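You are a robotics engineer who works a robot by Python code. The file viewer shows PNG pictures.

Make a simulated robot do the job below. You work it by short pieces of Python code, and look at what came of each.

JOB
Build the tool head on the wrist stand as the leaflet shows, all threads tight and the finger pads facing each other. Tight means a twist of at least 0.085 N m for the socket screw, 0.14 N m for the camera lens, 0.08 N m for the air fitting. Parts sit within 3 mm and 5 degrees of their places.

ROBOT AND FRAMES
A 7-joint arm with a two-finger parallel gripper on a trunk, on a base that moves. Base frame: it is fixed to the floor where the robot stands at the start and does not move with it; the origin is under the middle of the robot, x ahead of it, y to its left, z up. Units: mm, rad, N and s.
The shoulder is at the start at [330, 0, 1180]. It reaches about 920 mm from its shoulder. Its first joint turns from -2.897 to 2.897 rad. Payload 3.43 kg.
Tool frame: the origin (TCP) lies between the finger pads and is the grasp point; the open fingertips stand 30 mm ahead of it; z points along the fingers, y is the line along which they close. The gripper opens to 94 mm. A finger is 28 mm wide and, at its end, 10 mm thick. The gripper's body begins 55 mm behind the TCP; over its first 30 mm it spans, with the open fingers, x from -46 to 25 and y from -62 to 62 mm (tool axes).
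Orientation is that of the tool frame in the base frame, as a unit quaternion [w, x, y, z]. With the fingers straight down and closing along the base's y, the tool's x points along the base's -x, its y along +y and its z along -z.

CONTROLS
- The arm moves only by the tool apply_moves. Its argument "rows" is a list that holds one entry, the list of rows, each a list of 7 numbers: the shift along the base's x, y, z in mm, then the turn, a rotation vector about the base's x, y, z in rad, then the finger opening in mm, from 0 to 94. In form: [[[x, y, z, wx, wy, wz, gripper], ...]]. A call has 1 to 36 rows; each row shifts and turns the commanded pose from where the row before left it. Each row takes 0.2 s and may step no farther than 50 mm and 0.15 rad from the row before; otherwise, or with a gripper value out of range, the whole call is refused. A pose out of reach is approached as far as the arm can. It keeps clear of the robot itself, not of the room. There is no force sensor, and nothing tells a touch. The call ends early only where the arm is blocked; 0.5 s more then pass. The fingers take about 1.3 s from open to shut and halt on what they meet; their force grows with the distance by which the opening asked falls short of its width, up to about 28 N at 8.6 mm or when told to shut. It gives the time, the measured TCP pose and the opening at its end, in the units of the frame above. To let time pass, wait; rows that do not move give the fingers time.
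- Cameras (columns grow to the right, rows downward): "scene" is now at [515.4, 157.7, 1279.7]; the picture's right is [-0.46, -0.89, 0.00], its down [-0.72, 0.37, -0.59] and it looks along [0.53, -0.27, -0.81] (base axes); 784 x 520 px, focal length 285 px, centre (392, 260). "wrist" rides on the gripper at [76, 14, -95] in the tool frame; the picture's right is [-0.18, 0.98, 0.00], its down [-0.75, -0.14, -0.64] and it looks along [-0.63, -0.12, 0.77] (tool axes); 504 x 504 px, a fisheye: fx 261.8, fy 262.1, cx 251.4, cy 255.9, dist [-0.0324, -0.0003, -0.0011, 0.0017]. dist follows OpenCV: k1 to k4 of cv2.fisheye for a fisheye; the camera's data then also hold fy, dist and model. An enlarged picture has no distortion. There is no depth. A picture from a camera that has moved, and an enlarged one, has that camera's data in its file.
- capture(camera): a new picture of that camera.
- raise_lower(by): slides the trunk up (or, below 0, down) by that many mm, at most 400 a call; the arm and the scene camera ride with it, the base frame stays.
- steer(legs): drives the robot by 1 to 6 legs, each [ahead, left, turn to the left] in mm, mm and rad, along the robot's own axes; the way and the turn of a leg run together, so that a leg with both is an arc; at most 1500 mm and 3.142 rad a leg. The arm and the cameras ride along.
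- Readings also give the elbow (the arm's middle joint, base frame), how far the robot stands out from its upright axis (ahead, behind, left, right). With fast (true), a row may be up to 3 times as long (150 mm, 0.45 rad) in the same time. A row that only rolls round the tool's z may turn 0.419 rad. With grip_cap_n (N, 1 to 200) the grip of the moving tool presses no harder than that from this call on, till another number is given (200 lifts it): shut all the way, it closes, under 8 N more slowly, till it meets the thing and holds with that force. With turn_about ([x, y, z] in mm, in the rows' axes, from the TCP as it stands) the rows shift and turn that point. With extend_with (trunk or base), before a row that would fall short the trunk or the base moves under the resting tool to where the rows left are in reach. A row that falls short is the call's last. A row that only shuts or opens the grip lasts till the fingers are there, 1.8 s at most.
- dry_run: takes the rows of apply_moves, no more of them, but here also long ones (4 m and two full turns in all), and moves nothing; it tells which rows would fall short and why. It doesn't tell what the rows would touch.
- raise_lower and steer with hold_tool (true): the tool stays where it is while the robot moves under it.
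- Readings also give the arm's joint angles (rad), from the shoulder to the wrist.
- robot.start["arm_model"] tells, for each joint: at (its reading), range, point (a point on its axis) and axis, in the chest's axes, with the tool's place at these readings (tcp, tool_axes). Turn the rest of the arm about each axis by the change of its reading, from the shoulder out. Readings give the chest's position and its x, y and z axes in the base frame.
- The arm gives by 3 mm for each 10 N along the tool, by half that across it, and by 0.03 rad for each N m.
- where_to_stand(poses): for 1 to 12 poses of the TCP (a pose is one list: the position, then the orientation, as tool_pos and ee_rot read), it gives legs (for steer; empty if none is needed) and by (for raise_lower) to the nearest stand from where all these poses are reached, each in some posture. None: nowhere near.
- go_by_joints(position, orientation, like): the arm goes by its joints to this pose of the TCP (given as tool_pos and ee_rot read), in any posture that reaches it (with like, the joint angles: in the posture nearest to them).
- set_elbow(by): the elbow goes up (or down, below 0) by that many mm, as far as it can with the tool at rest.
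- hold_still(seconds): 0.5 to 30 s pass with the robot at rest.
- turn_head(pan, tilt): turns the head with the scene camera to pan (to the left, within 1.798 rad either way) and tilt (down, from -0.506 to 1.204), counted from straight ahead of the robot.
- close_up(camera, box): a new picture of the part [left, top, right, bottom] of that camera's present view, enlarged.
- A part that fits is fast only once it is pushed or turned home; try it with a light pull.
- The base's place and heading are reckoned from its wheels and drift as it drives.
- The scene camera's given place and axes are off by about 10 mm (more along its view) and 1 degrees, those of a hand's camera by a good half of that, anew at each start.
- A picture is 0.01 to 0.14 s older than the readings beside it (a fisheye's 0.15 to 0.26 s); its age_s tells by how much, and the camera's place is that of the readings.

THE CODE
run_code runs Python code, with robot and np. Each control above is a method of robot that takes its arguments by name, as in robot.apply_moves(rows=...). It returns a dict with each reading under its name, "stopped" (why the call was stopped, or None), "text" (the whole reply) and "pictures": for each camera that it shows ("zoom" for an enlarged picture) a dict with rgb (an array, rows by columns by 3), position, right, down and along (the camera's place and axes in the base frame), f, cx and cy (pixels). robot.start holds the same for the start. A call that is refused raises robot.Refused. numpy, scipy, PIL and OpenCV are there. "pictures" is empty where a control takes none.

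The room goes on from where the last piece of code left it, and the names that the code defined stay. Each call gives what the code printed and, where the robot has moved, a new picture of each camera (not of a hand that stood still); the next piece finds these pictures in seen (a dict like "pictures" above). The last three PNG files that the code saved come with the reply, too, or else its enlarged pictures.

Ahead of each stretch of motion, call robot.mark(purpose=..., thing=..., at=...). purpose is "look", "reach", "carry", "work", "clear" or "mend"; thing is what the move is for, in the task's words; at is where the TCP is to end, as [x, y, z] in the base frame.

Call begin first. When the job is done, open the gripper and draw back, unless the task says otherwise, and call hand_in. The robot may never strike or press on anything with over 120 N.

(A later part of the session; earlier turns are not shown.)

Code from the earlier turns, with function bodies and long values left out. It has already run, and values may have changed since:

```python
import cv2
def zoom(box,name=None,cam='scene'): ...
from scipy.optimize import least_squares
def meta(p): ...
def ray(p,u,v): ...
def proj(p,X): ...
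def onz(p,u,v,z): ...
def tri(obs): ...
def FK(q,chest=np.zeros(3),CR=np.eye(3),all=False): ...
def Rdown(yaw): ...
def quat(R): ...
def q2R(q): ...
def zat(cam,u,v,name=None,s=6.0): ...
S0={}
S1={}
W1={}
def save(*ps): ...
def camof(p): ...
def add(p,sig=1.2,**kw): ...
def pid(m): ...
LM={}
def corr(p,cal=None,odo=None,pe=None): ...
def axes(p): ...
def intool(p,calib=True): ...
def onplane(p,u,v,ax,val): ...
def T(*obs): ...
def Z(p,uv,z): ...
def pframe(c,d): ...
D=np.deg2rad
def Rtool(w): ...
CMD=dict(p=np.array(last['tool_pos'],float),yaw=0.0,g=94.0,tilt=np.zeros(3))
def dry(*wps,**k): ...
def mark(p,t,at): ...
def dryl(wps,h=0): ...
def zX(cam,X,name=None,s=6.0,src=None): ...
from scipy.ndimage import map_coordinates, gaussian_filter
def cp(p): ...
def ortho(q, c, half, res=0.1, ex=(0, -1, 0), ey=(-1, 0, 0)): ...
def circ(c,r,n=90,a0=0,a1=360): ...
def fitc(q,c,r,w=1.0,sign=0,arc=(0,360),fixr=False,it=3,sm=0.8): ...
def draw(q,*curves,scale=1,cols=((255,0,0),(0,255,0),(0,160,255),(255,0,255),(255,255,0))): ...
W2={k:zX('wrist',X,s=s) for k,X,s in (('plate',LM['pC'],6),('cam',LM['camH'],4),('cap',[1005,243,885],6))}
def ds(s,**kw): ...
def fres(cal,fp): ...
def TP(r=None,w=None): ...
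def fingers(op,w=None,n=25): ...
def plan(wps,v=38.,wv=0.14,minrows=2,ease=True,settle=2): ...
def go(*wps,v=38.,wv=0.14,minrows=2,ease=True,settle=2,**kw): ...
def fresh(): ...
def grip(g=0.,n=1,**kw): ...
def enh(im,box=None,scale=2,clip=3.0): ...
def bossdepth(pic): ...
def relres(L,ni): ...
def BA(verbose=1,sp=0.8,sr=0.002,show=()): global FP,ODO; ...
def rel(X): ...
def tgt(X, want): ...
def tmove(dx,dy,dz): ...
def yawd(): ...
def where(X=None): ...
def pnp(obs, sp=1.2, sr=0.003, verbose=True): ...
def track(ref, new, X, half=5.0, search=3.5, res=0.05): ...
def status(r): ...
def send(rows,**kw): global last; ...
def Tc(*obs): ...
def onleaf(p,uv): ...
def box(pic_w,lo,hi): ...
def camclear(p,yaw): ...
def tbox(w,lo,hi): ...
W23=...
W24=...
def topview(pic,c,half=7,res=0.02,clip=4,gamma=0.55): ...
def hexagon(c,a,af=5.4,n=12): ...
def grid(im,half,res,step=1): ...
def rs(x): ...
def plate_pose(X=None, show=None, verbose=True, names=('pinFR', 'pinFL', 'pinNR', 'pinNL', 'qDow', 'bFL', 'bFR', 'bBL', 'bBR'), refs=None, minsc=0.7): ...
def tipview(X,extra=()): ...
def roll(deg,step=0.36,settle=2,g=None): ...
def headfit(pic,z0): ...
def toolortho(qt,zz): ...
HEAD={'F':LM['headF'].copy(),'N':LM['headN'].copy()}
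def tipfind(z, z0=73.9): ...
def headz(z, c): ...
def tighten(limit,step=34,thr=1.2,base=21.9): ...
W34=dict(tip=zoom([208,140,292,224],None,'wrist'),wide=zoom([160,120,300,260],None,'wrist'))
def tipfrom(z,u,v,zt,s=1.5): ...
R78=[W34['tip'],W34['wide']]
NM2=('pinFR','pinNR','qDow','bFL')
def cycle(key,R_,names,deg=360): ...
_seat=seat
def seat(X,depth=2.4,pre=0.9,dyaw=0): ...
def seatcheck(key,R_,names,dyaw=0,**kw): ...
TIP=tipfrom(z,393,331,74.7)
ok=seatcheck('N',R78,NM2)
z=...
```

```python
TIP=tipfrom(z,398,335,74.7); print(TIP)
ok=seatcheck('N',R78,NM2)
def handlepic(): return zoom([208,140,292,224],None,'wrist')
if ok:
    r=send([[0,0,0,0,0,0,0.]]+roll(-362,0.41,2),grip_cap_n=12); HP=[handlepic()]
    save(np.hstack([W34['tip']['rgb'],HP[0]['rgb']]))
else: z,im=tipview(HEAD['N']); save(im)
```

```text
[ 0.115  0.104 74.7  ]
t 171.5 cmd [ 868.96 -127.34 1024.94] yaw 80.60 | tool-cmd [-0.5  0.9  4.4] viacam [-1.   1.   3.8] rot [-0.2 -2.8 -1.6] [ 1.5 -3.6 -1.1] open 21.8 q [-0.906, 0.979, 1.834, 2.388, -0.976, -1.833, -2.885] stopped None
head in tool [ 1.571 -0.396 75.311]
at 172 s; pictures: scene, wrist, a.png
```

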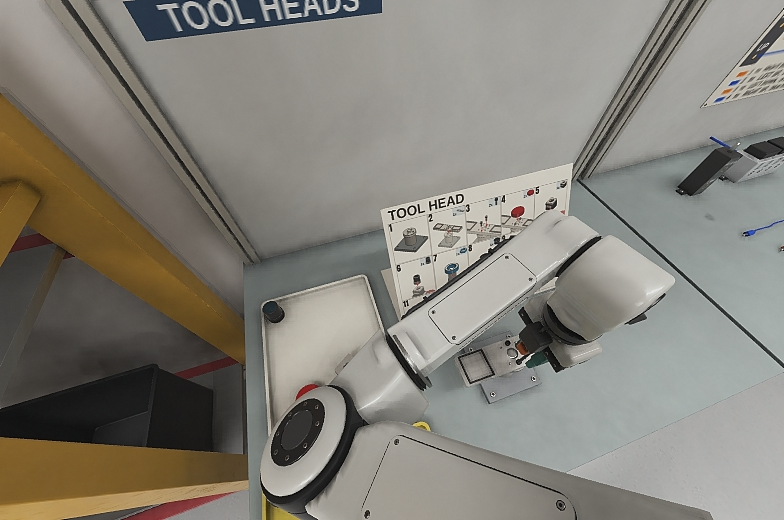

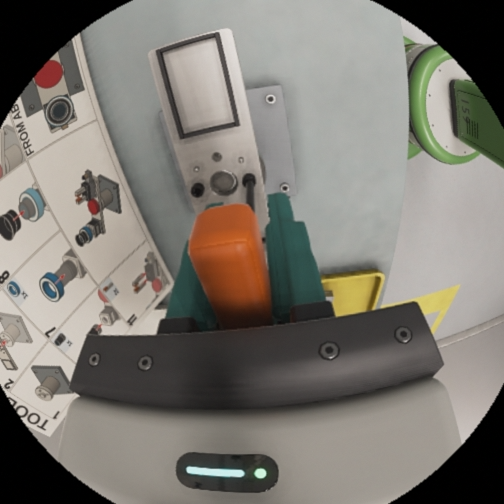

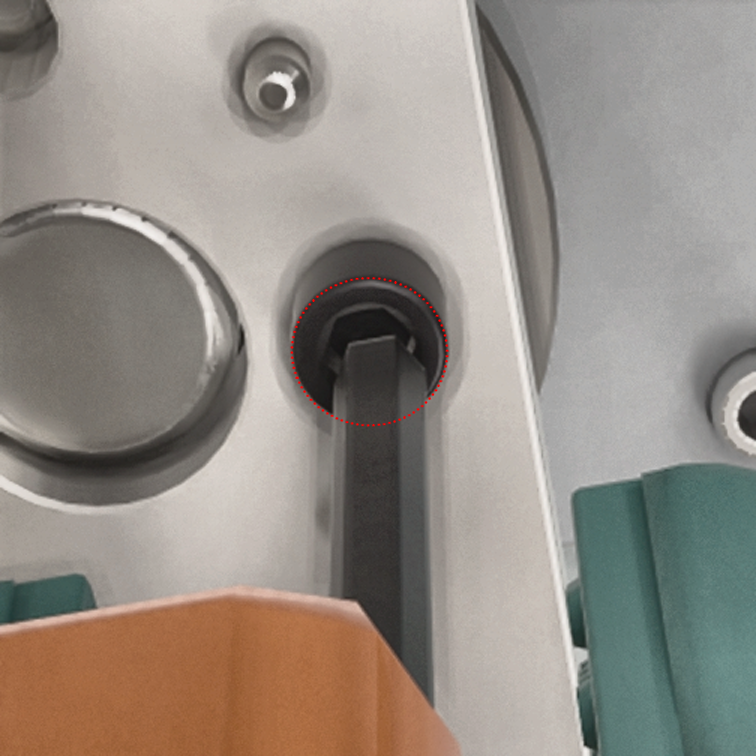

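```python
mark('mend','socket screw',[869.8,-128.5,1025])
d=np.array([869.75,-128.55,0])-[*CMD['p'][:2],0]
r=send([[0,0,4.5,0,0,0,0.],[float(d[0]),float(d[1]),0.5,0,0,0,0.],[0,0,0,0,0,0,0.]]+[[0,0,-1.25,0,0,0,0.]]*4+[[0,0,0,0,0,0,0.]]*2)
plate_pose(HEAD['N'],refs=R78,names=NM2); z,im=tipview(HEAD['N']); save(im)
```

```text
t 173.4 cmd [ 869.75 -128.55 1024.94] yaw 80.60 | tool-cmd [-0.5  0.1  0.9] viacam [-0.5 -0.6  1.1] rot [ 4.1 -1.8 -1.6] [ 5.8 -1.6 -1.3] open 21.8 q [-0.904, 0.974, 1.84, 2.379, -0.967, -1.833, -2.883] stopped None
pnp resid [-0.2  0.1  0.2  0.1  0.2  0.1 -0.3 -0.2]
['pinFR', 'pinNR', 'qDow', 'bFL']
true-cmd [-0.176 -0.167  0.696] rot [ 4.686 -2.819 -1.659] ('in tool', array([ 0.167,  0.069, 71.847]))
at 173 s; pictures: scene, wrist, a.png
```

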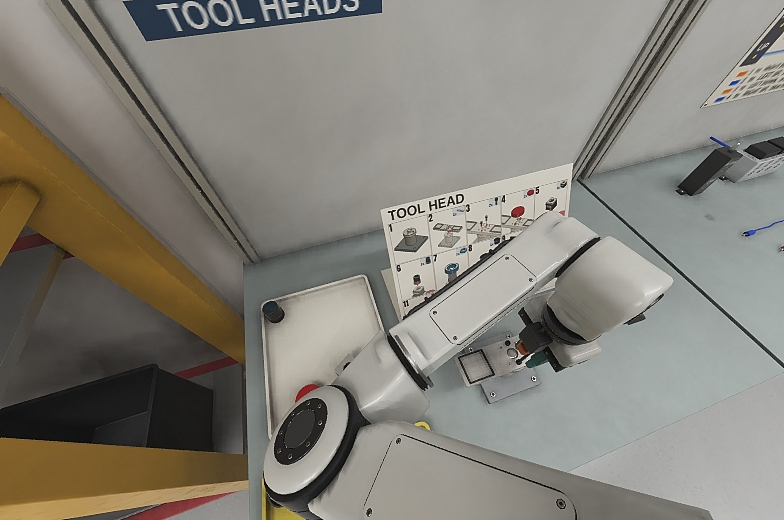

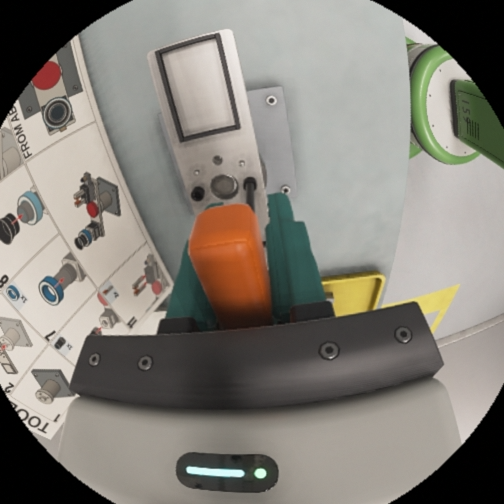

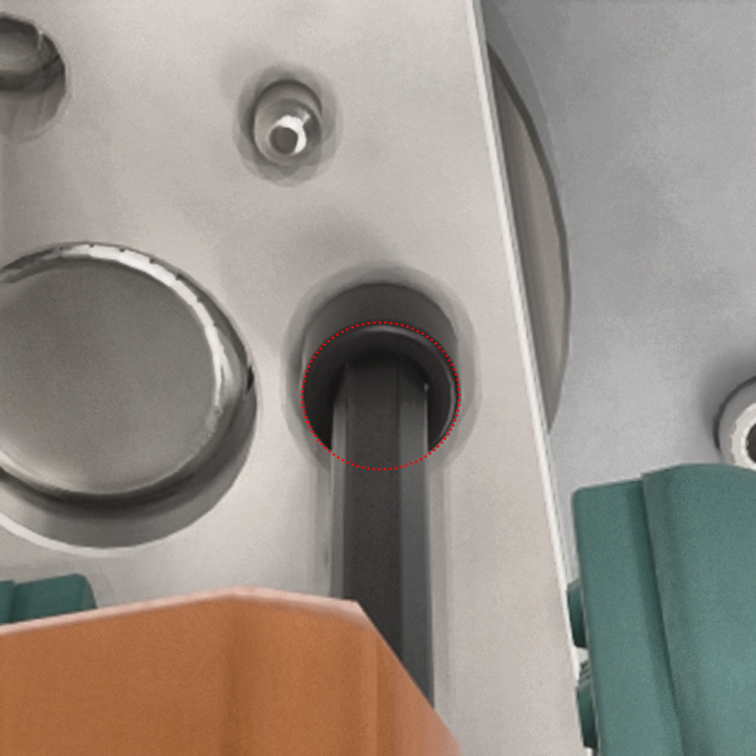

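```python
mark('work','socket screw',CMD['p'])
H0=handlepic()
r=send([[0,0,0,0,0,0,0.]]+roll(-362,0.41,2),grip_cap_n=12); HP=[handlepic()]
def twist(pic,ref=None):
    # sideways shift (mm) of the handle's near end and of the shaft, against a reference picture
    ref=H0 if ref is None else ref
    def om(p):
        a=p['rgb'].astype(float); return (a[...,0]-a[...,2])/(a.sum(2)+30)
    out=[]
    for p in (ref,pic):
        m=om(p); xs=[]
        for row in (440,470,495):
            l=m[row]; i=np.where(l>0.2)[0].max(); xs.append(i+(l[i]-0.2)/(l[i]-l[i+1]+1e-9))
        out.append(np.mean(xs))
    return round(float((out[1]-out[0])/1570*80/39*57.3),2)
print(twist(HP[0])); save(np.hstack([H0['rgb'],HP[0]['rgb']]))
```

```text
t 177.5 cmd [ 869.75 -128.55 1024.94] yaw -281.40 | tool-cmd [-0.1 -0.   0.4] viacam [-0.1 -0.   1.1] rot [-1.5 -1.3 -0.8] [-1.  -0.6  0. ] open 22.1 q [-0.274, 1.876, 2.351, 2.36, -1.197, -0.813, 2.8] stopped None
-0.1
at 178 s; pictures: scene, wrist, a.png
```

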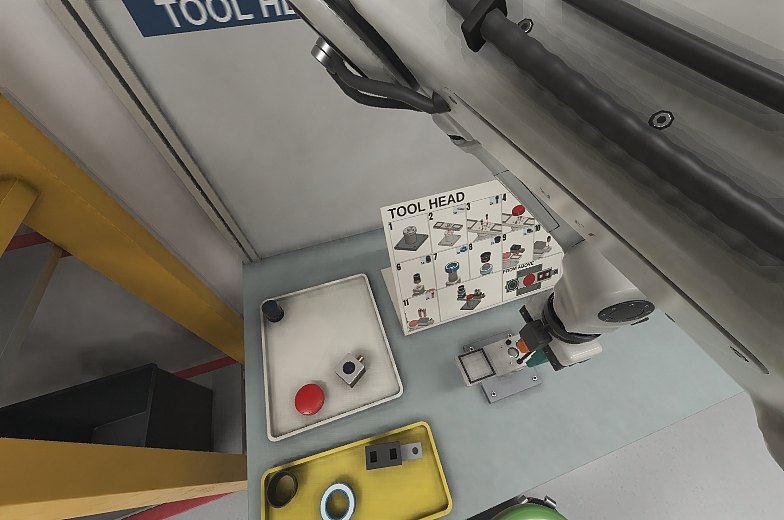

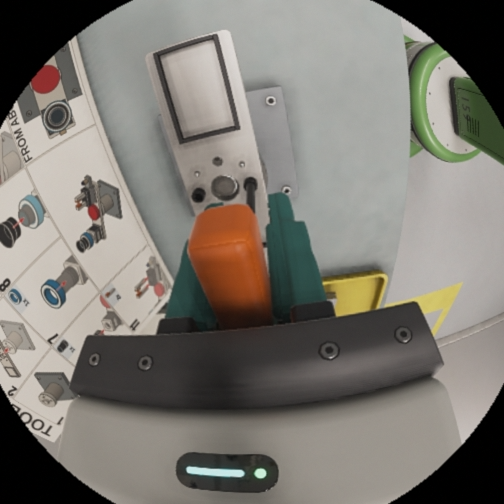

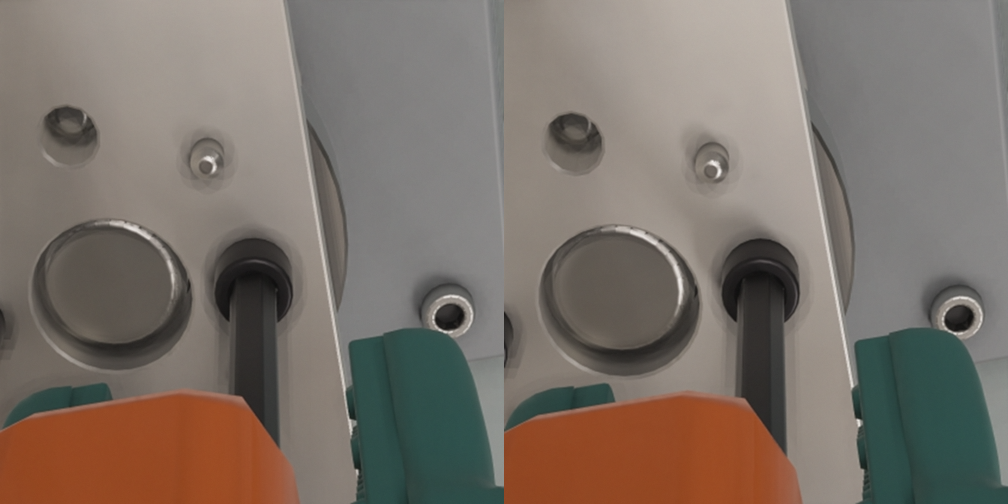

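```python
r=send([[0,0,3.,0,0,0,0.],[0,0,2.5,0,0,0,0.],[0,0,0,0,0,0,0.]]+roll(362,0.41,4),grip_cap_n=200); HEAD['N'][2]-=1.0
plate_pose(HEAD['N'],refs=R78,names=NM2); z,im=tipview(HEAD['N']); save(im,headz(z,HEAD['N'])); print(HEAD['N']-LM['qNear'])
```

```text
t 182.4 cmd [ 869.75 -128.55 1030.44] yaw 80.60 | tool-cmd [-0.8  0.2  0.4] viacam [0.4 0.6 0.9] rot [-1.3  1.5 -1.6] [ 1.4  1.9 -2.7] open 21.5 q [-0.899, 0.965, 1.805, 2.391, -0.99, -1.861, -2.883] stopped None
pnp resid [-0.2  0.2  0.  -0.1  0.1 -0.  -0.1 -0.1]
['pinFR', 'pinNR', 'qDow', 'bFL']
true-cmd [ 0.408 -0.193  0.657] rot [ 0.276  1.64  -2.782] ('in tool', array([-0.127,  0.375, 78.309]))
[ 0.414 -0.283  5.533]
at 182 s; pictures: scene, wrist, a.png, b.png
```

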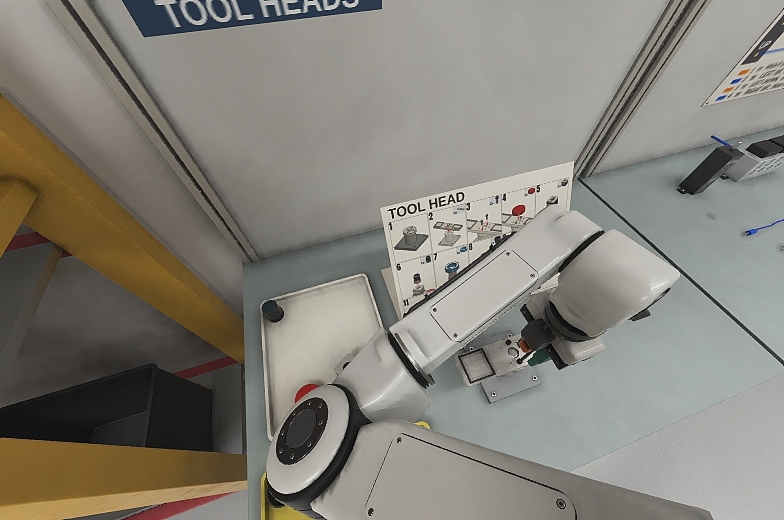

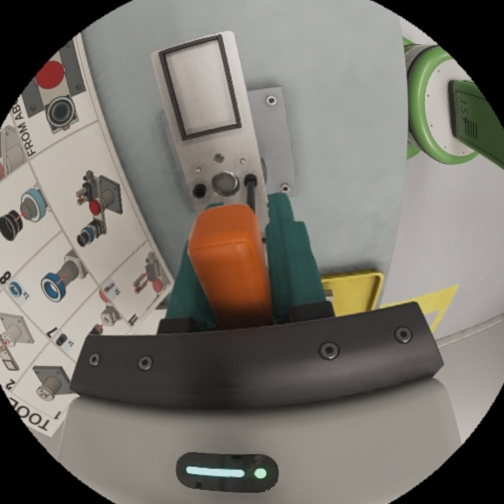

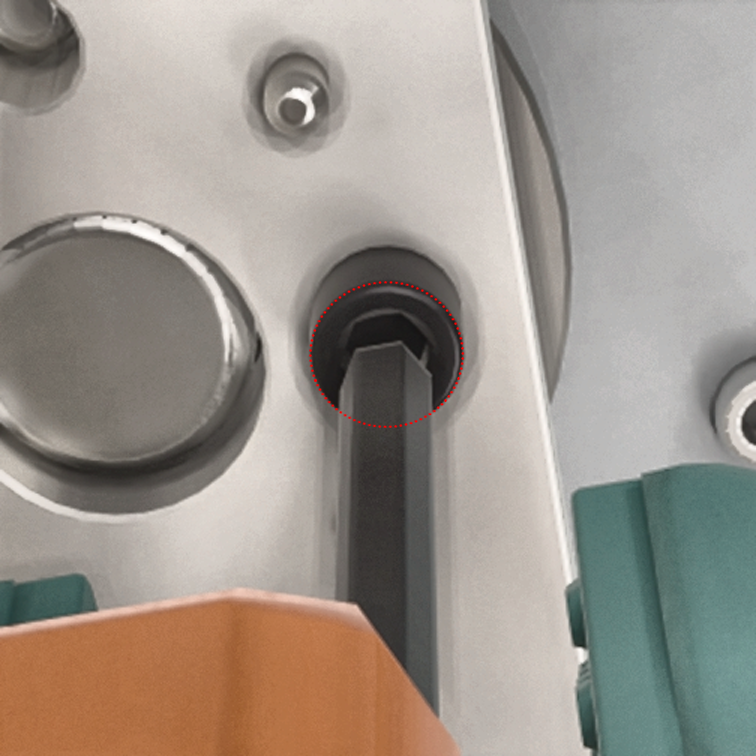

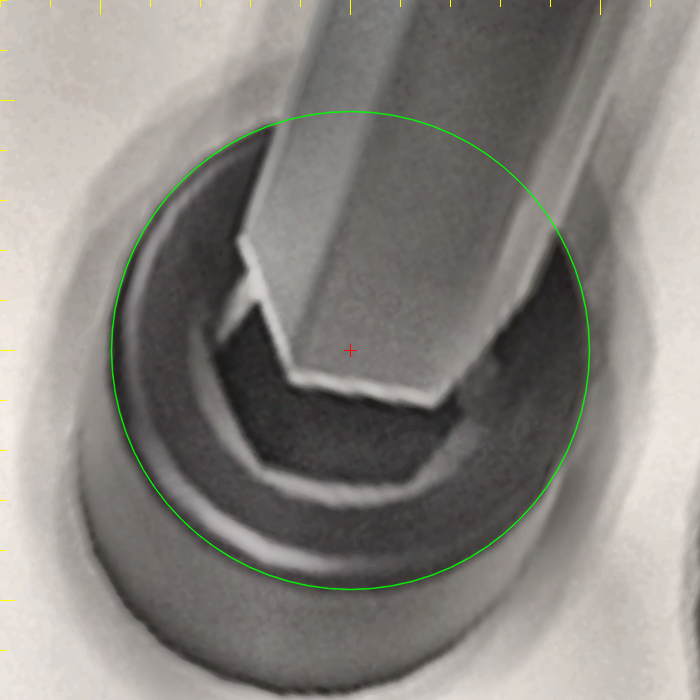

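```python
TIP=np.array([-0.2,0.3,74.7])
ok=seatcheck('N',R78,NM2)
if ok:
    H0=handlepic(); first=True
    for k in range(12):
        rows=roll(-(45 if first else 20),0.3,1)
        r=send(rows,grip_cap_n=8); first=False; hp=handlepic(); tw=twist(hp); print('   twist',tw,'opening',r['opening'])
        if tw<-1.3 or r['opening']>23.0: break
    save(np.hstack([H0['rgb'],hp['rgb']]))
else: z,im=tipview(HEAD['N']); save(im)
```

```text
t 184.1 cmd [ 869.66 -128.61 1023.53] yaw 80.60 | tool-cmd [-1.2  0.4  0.8] viacam [-0.1  0.3  0.8] rot [-1.5 -1.3 -1.6] [-0.6 -1.8 -2.1] open 21.5 q [-0.911, 0.962, 1.827, 2.388, -0.969, -1.845, -2.875] stopped None
head in tool [-0.069  0.013 71.435]
t 185.3 cmd [ 869.66 -128.61 1023.53] yaw 35.60 | tool-cmd [-1.1  0.7  0.6] viacam [-0.   0.4  1.3] rot [-3.2 -3.1  4.5] [-0.7 -2.   3.3] open 22.1 q [-0.812, 1.155, 1.895, 2.377, -1.054, -1.658, -2.238] stopped None
   twist -0.18 opening 22.1
t 186.1 cmd [ 869.66 -128.61 1023.53] yaw 15.60 | tool-cmd [-0.7  0.6  0.6] viacam [0.4 1.6 1.4] rot [-2.5  3.7  2.5] [-3.   0.4  4.2] open 22.1 q [-0.771, 1.234, 1.927, 2.37, -1.087, -1.576, -1.934] stopped None
   twist -0.19 opening 22.1
t 186.8 cmd [ 869.66 -128.61 1023.53] yaw -4.40 | tool-cmd [0.2 0.5 0.8] viacam [0.2 0.8 1.3] rot [-3.7  8.2  2.8] [-3.   5.6  6. ] open 22.1 q [-0.735, 1.297, 1.955, 2.365, -1.112, -1.508, -1.627] stopped None
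   twist -0.43 opening 22.1
t 187.5 cmd [ 869.66 -128.61 1023.53] yaw -24.40 | tool-cmd [0.2 0.3 0.8] viacam [-0.4  0.4  1.4] rot [-3.5  2.8  4.8] [-6.1  2.3  4.1] open 22.2 q [-0.691, 1.372, 1.99, 2.365, -1.133, -1.428, -1.325] stopped None
   twist -0.79 opening 22.2
t 188.6 cmd [ 869.66 -128.61 1023.53] yaw -44.40 | tool-cmd [0.  0.6 0.8] viacam [1.1 1.1 0.9] rot [-2.2  5.2  8. ] [-3.6  3.6  5. ] open 22.4 q [-0.648, 1.443, 2.025, 2.365, -1.154, -1.353, -1.025] stopped None
   twist -1.83 opening 22.4
at 189 s; pictures: scene, wrist, a.png
```

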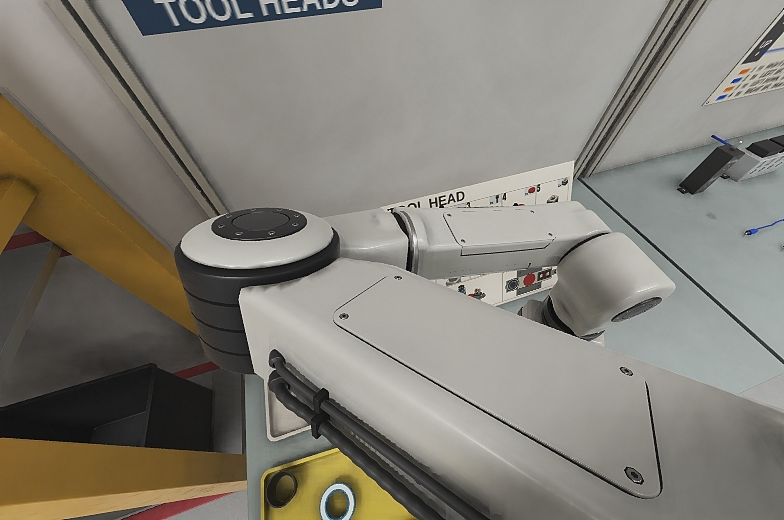

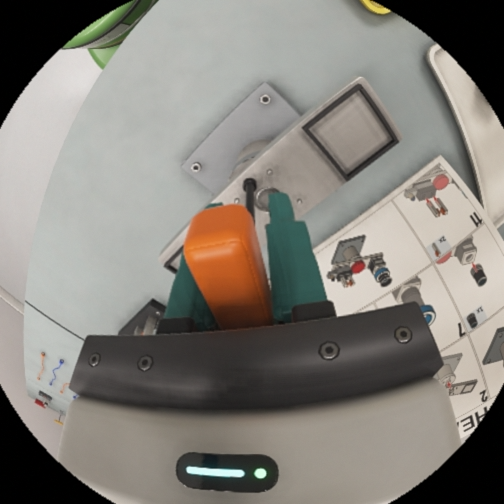

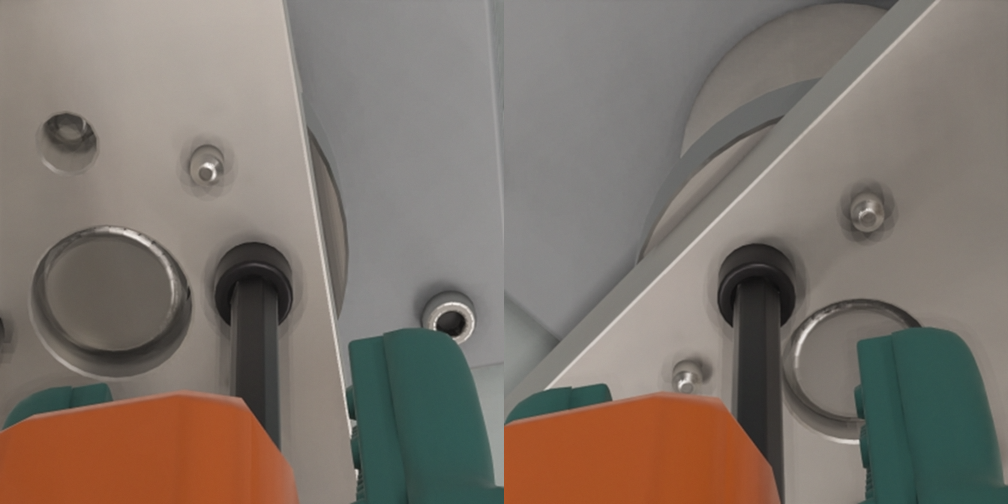

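```python
p0=CMD['p'].copy(); kh=LM['keyH']
mark('carry','hex key',[kh[0],kh[1],941])
rows=[[0,0,0,0,0,0.012,0.],[0,0,3.,0,0,0,0.]]
r=robot.apply_moves(rows=[rows],grip_cap_n=200); CMD['p']=CMD['p']+[0,0,3]; CMD['yaw']+=0.012
r=go((p0[0],p0[1],1045,-43,0),(905,-270,1060,-28,0),(980,-430,1025,-11,0),(kh[0]-0.3,kh[1],997,-9.3,0),(kh[0]-0.3,kh[1],986,-9.3,0),v=32,settle=4)
W35=dict(tip=zoom([208,140,292,224],None,'wrist'),hole=zoom([130,115,250,235],None,'wrist'),dot=zoom([300,105,400,205],None,'wrist'))
ob=[]
for key,n,hf in (('hole','s1hole',4.2),('hole','s2hole',4.2),('hole','kb1',3),('dot','dot',4)):
    uv,sc=track(W23[key],W35[key],n,hf); ob.append((W35[key],n,*uv)); print(n,sc)
pnp(ob); where(LM['keyH'])
z,im=tipview(LM['keyH']); S35=zat('scene',515,350,s=8); save(im,S35)
```

```text
t 193.3 cmd [ 999.64 -443.58  986.  ] yaw -9.30 | tool-cmd [-0.   0.7  3. ] viacam [0.6 1.5 2.2] rot [0.  0.  2.2] [-1.1 -0.3  1.6] open 21.6 q [0.185, 1.253, 1.656, 1.246, -1.293, -1.395, -1.309] stopped None
s1hole 0.9497973918914795
s2hole 0.9637868404388428
kb1 0.9709315299987793
dot 0.5154216289520264
pnp resid [-0.1 -0.2  0.1 -0.  -0.3 -0.   0.2  0.3]
true-cmd [1.043 1.067 2.672] rot [-1.107 -0.509  0.213] ('in tool', array([ 0.617, -1.09 , 82.49 ]))
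at 193 s; pictures: scene, wrist, a.png, b.png
```

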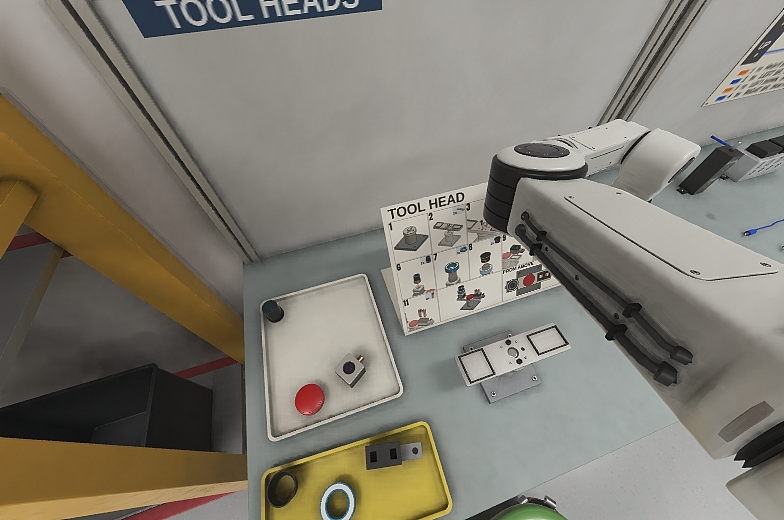

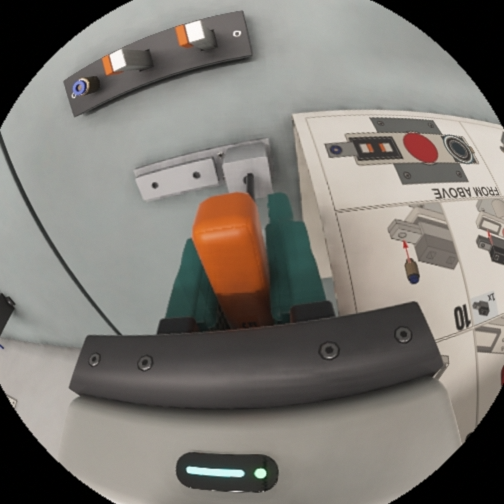

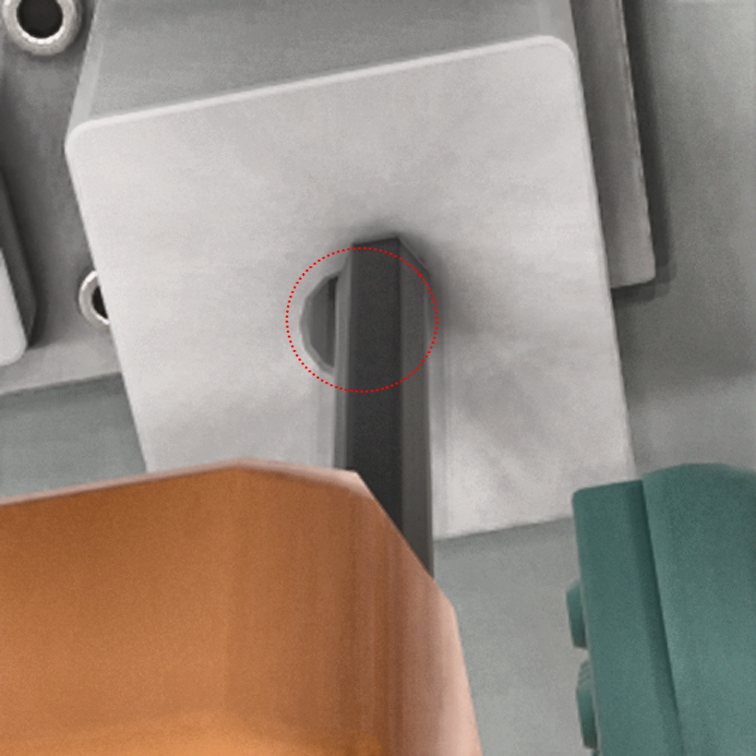

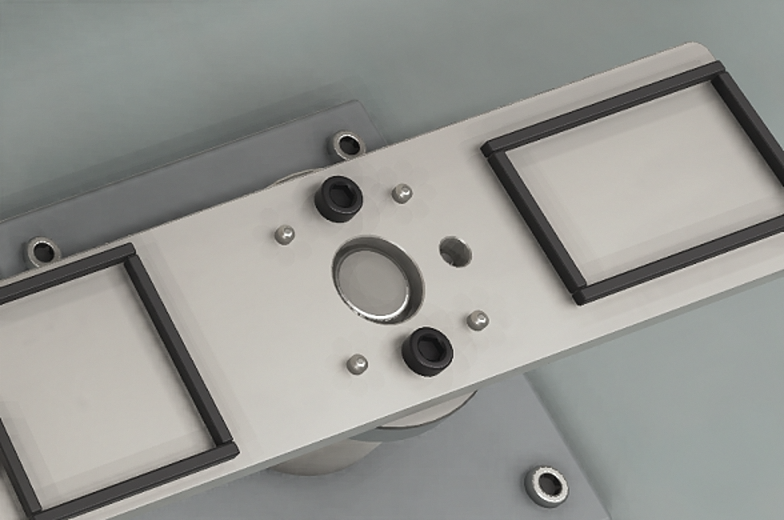

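```python
zk=rel(LM['keyH'])[2]; T2=tipfrom(z,400,238,zk); print('tip',T2)
qt=intool(z)
def pt(u,v,zz): return onplane(qt,(u+.5)/1.5-.5,(v+.5)/1.5-.5,2,zz)
print('handle corner before',pt(357,604,-45.6+1.3+19),'now',[pt(357,472,-45.6+1.3+19+dz) for dz in (6,7,8,9)])
print('hole edge',pt(299,322,zk))
zh=zoom([170,170,330,330],None,'wrist'); save(draw(zh,scale=1.5),draw(W24['key'],scale=1.5))
```

```text
tip [ 2.988  0.797 82.49 ]
handle corner before [ 39.157   6.623 -25.3  ] now [array([ 39.872,   6.726, -19.3  ]), array([ 39.385,   6.627, -18.3  ]), array([ 38.899,   6.528, -17.3  ]), array([ 38.412,   6.429, -16.3  ])]
hole edge [ 1.249 -5.037 82.49 ]
at 193 s; pictures: a.png, b.png
```

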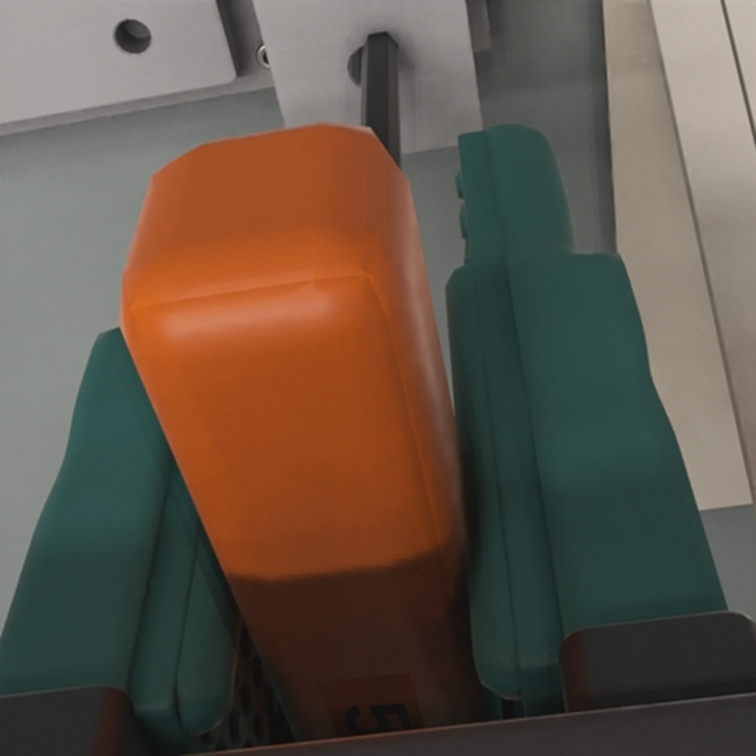

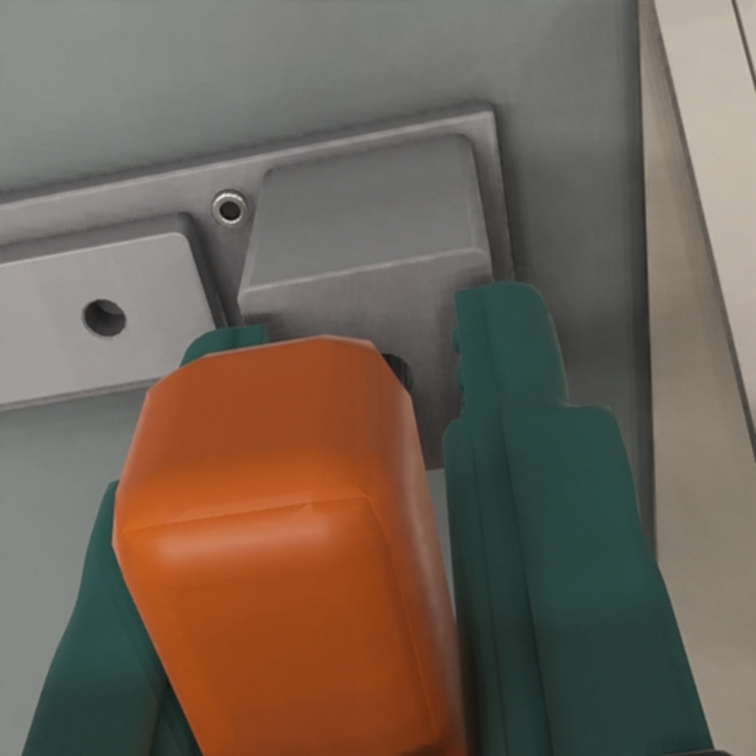

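```python
mark('mend','hex key',[kh[0],kh[1],950])
d=rel(LM['keyH'])-T2; lat=tmove(d[0]+0.4,d[1]+0.3,0)-CMD['p']; print(lat)
r=send([[0,0,4.2,0,0,0,0.],[float(lat[0]),float(lat[1]),0,0,0,0,0.]]+[[0,0,0,0,0,0,0.]]*3)
def holder_pose(refs=W35):
    ob=[]
    for n,hf in (('s1hole',4.2),('s2hole',4.2),('kb1',3)):
        zz=zX('wrist',LM[n],s=4.2); uv,sc=track(refs['hole'],zz,n,hf)
        if sc>0.7: ob.append((zz,n,*uv))
    pnp(ob); where(LM['keyH'])
holder_pose(); z,im=tipview(LM['keyH'],[circ(LM['keyH'],3.8,40)]); save(im)
```

```text
[ 1.688 -1.885  0.   ]
t 194.4 cmd [1001.33 -445.47  990.2 ] yaw -9.30 | tool-cmd [-1.1  0.6 -0.8] viacam [0.7 1.2 0.8] rot [-2.2 -1.8  2.2] [-2.6 -3.4 -1. ] open 21.6 q [0.187, 1.253, 1.651, 1.243, -1.292, -1.393, -1.307] stopped None
pnp resid [-0.  -0.3  0.2  0.  -0.2  0.2]
true-cmd [0.406 0.772 0.4  ] rot [-2.815 -2.951 -1.055] ('in tool', array([ 2.236,  1.001, 84.409]))
at 194 s; pictures: scene, wrist, a.png
```

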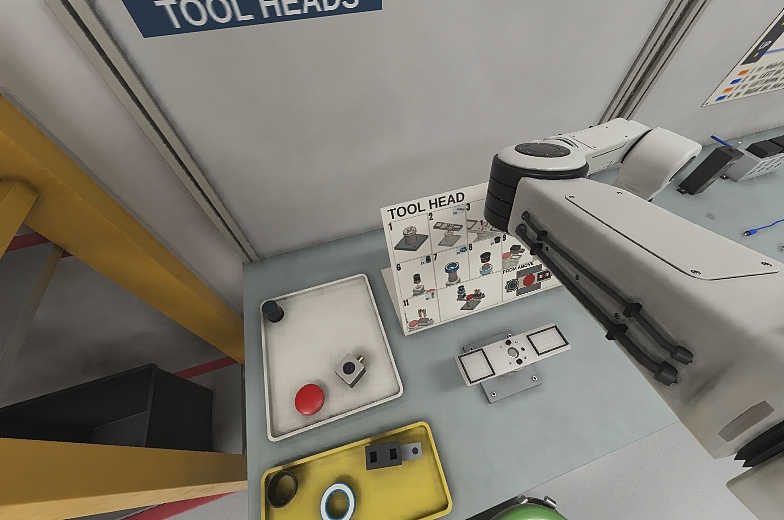

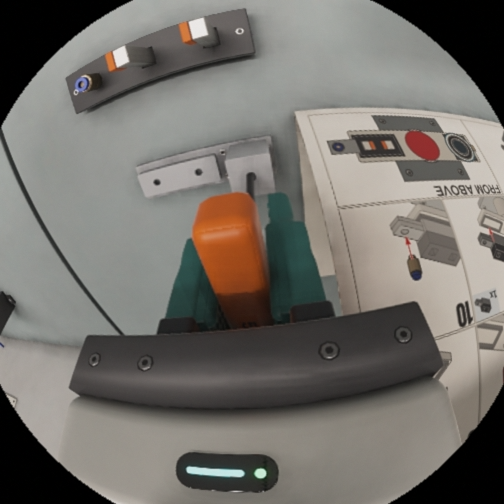

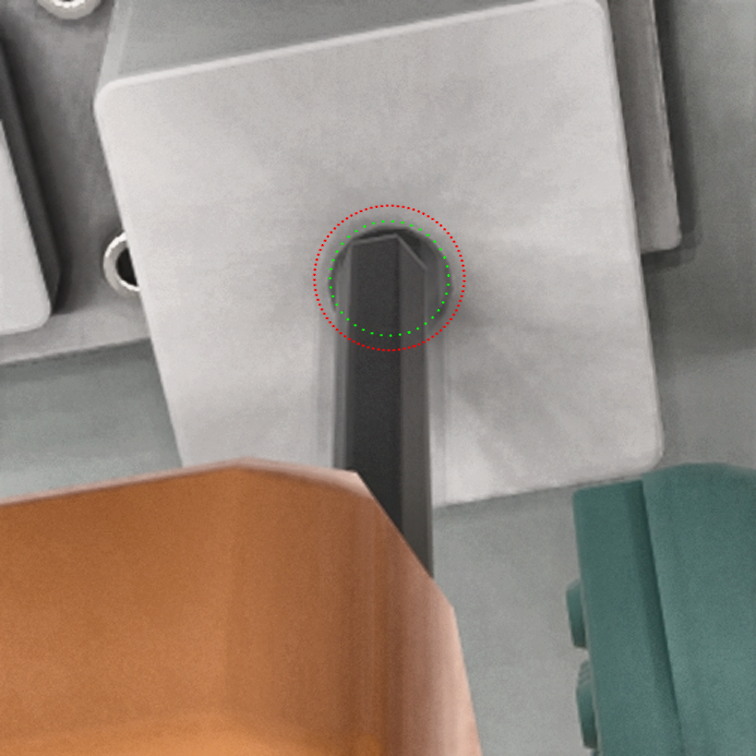

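```python
mark('carry','hex key',[kh[0],kh[1],950])
lat=tmove(-0.8,0.3,0)-CMD['p']
r=send([[float(lat[0]),float(lat[1]),-0.3,0,0,0,0.]]+[[0,0,-1.5,0,0,0,0.]]*2+[[0,0,-2.35,0,0,0,0.]]*2+[[0,0,0,0,0,0,0.]]*2)
holder_pose(); z,im=tipview(LM['keyH']); save(im)
```

```text
t 195.9 cmd [1002.17 -445.3   982.2 ] yaw -9.30 | tool-cmd [ 0.4  0.5 -0.4] viacam [ 0.   1.1 -1.1] rot [-2.2 -1.8  2.2] [ 0.3 -3.9  1. ] open 21.6 q [0.192, 1.241, 1.655, 1.227, -1.281, -1.384, -1.3] stopped None
pnp resid [ 0.1  0.1 -0.3  0.1  0.1 -0. ]
true-cmd [ 0.166  0.232 -0.451] rot [-1.001 -4.252  0.712] ('in tool', array([ 2.929,  1.104, 75.555]))
at 196 s; pictures: scene, wrist, a.png
```

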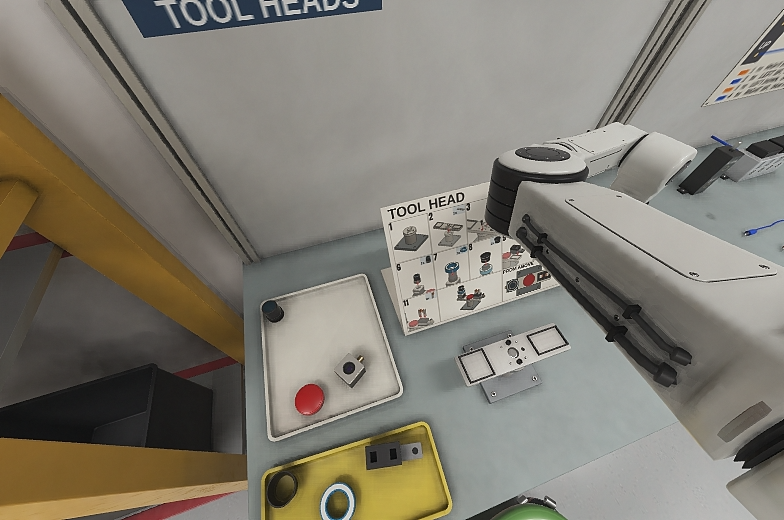

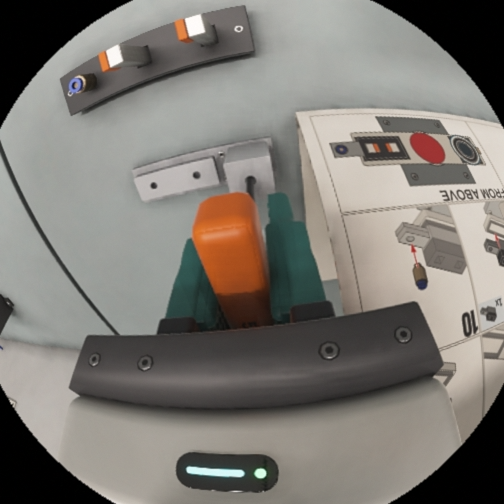

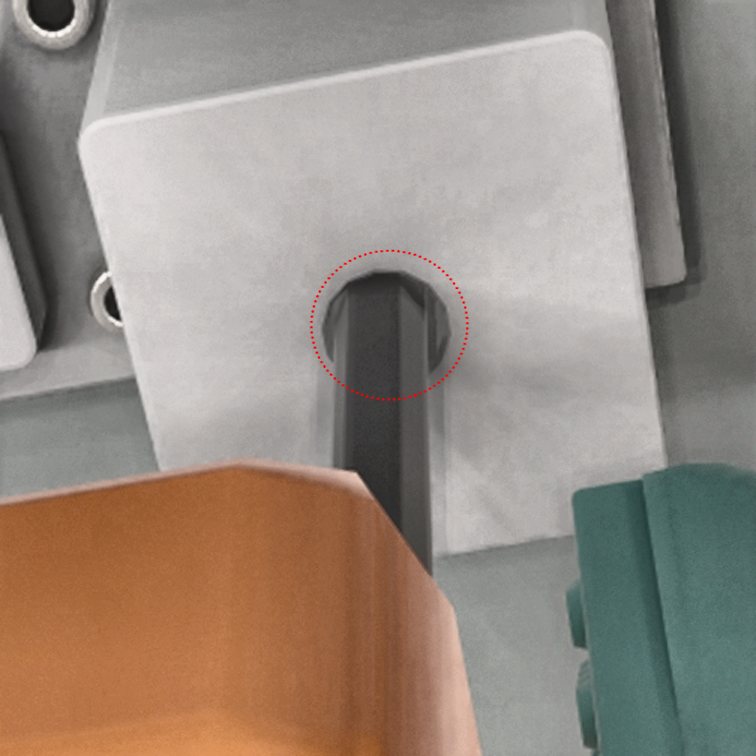

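```python
r=go((*tmove(0.6,0,31),-9.3,0),v=8,settle=1)
mark('clear','hex key',CMD['p']+[0,0,80])
r=send([[0,0,0,0,0,0,38.]]+[[0,0,0,0,0,0,38.]])
zh=zoom([170,140,330,300],None,'wrist'); 
save(draw(zh,scale=1.2),S1['cap'],W1['cap'])
```

```text
t 197.4 cmd [1001.58 -445.2   951.2 ] yaw -9.30 | tool-cmd [0.  1.  0.3] viacam [-0.1  1.8  0. ] rot [-2.3 -3.8  2.2] [-0.6 -4.2 -0.6] open 21.6 q [0.208, 1.208, 1.682, 1.176, -1.267, -1.333, -1.279] stopped None
t 198.6 cmd [1001.58 -445.2   951.2 ] yaw -9.30 | tool-cmd [0.2 0.8 0.5] viacam [0.1 1.6 0.1] rot [-0.3 -4.   0.2] [-0.7 -4.5 -0.6] open 37.8 q [0.208, 1.208, 1.682, 1.175, -1.267, -1.333, -1.279] stopped None
at 199 s; pictures: scene, wrist, a.png, b.png, c.png
```

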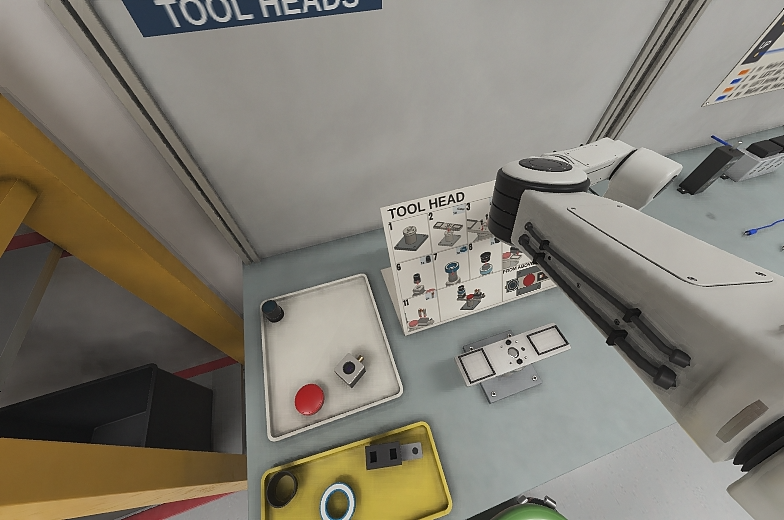

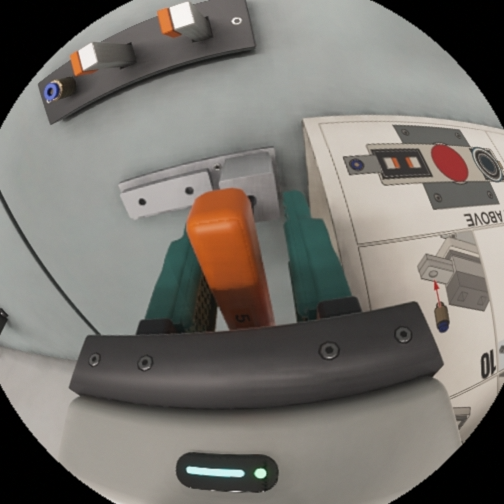

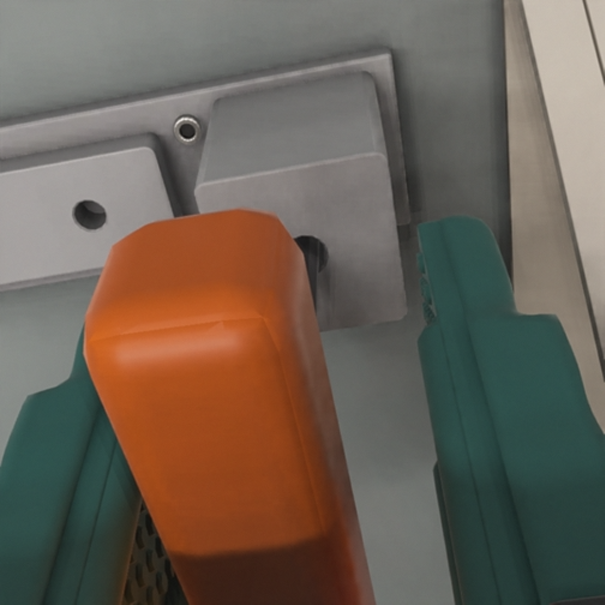

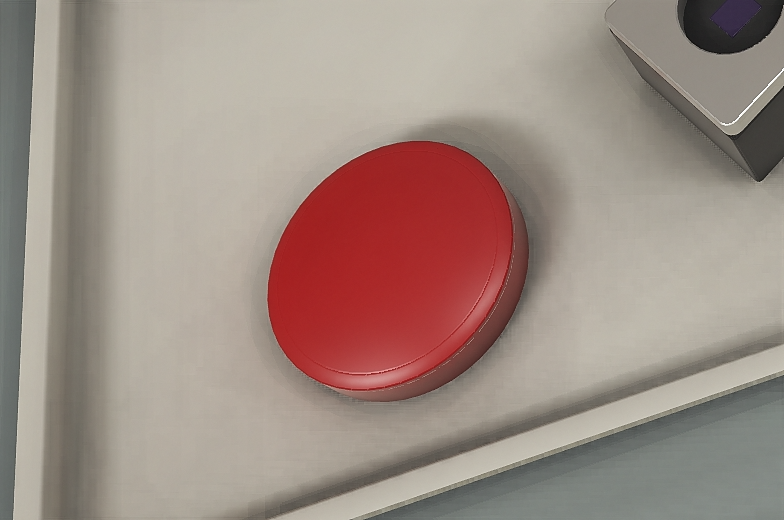

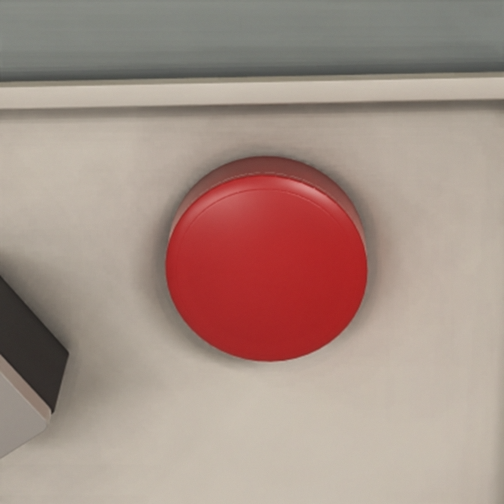

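```python
from scipy.spatial import ConvexHull
def contour(mask,step=4):
    m=cv2.morphologyEx(mask.astype(np.uint8),cv2.MORPH_CLOSE,np.ones((5,5),np.uint8))
    cs,_=cv2.findContours(m,cv2.RETR_EXTERNAL,cv2.CHAIN_APPROX_NONE); c=max(cs,key=cv2.contourArea)[::step,0].astype(float)
    H,W=mask.shape; return c[(c[:,0]>2)&(c[:,0]<W-3)&(c[:,1]>2)&(c[:,1]<H-3)]
def hulldist(q,X,pts):
    h=ConvexHull(proj(q,X)); return (pts@h.equations[:,:2].T+h.equations[:,2]).max(1)+0.5
def redmask(p):
    a=gaussian_filter(p['rgb'].astype(float),(0.8,0.8,0)); return (a[...,0]-a[...,1])/(a[...,0]+a[...,1]+20)>0.14
def capmodel(x):
    cx,cy,z0,r_,h=x; return np.vstack([circ([cx,cy,z0],r_,72),circ([cx,cy,z0+h-2.5],r_,72),circ([cx,cy,z0+h-0.8],r_-0.8,72),circ([cx,cy,z0+h],r_-2.6,72)])
views=[S0['cap'],S1['cap'],W1['cap'],W2['cap']]; cs=[contour(redmask(v)) for v in views]; qs=[cp(v) for v in views]
s=least_squares(lambda x:np.concatenate([hulldist(q,capmodel(x),c) for q,c in zip(qs,cs)]),[1005,243,865,27,14],loss='cauchy',f_scale=1.0); CAPM=s.x; print(CAPM,np.median(np.abs(s.fun)),LM['camB'],LM['pC'])
save(np.hstack([draw(qs[0],capmodel(CAPM))[:504],draw(qs[2],capmodel(CAPM))]),draw(qs[3],capmodel(CAPM)))
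```

```text
[1010.83   250.565  865.073   28.032   15.037] 0.6375078816758162 [992.097 168.332 865.713] [1134.597  182.313  877.068]
at 199 s; pictures: a.png, b.png
```

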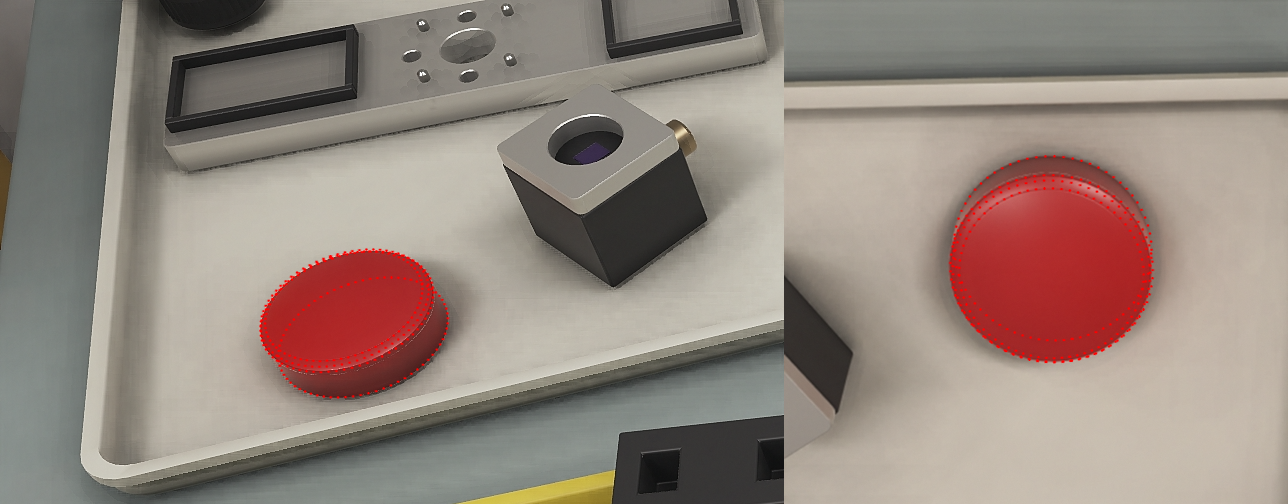

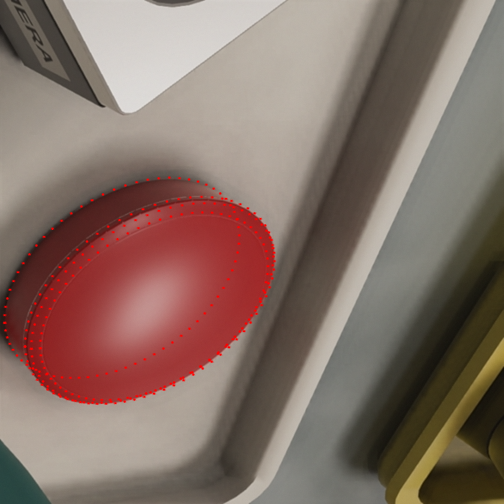

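```python
p0=CMD['p'].copy()
wps=[(p0[0],p0[1],1028,-9.3,38),(935,-330,1055,-12,72),(925,-20,1035,-20,72),(990,205,985,-28,72),(1010.8,250.6,935,-30,72),(1010.8,250.6,920,-30,72)]
print(dryl([w[:4] for w in wps]))
mark('reach','red cap',[1010.8,250.6,897])
r=go(*wps,v=42,settle=3)
W36=dict(cap=zoom([185,130,315,260],None,'wrist'),cam=zX('wrist',LM['camH'],s=4.5))
q=cp(W36['cap']); save(draw(q,capmodel(CAPM),scale=1.5,cols=((0,255,0),)),draw(cp(W36['cam']),circ(LM['camH'],12.3),scale=1.5))
```

```text
(6, 'every row is in reach')
t 203.9 cmd [1010.8  250.6  920. ] yaw -30.00 | tool-cmd [-0.3 -1.3 -0.4] viacam [ 0.1  0.9 -0.1] rot [-3.  -3.3  1.6] [-1.7 -5.6  1.9] open 71.8 q [-1.475, 1.325, 2.014, 1.548, -1.309, -1.133, 0.333] stopped None
at 204 s; pictures: scene, wrist, a.png, b.png
```

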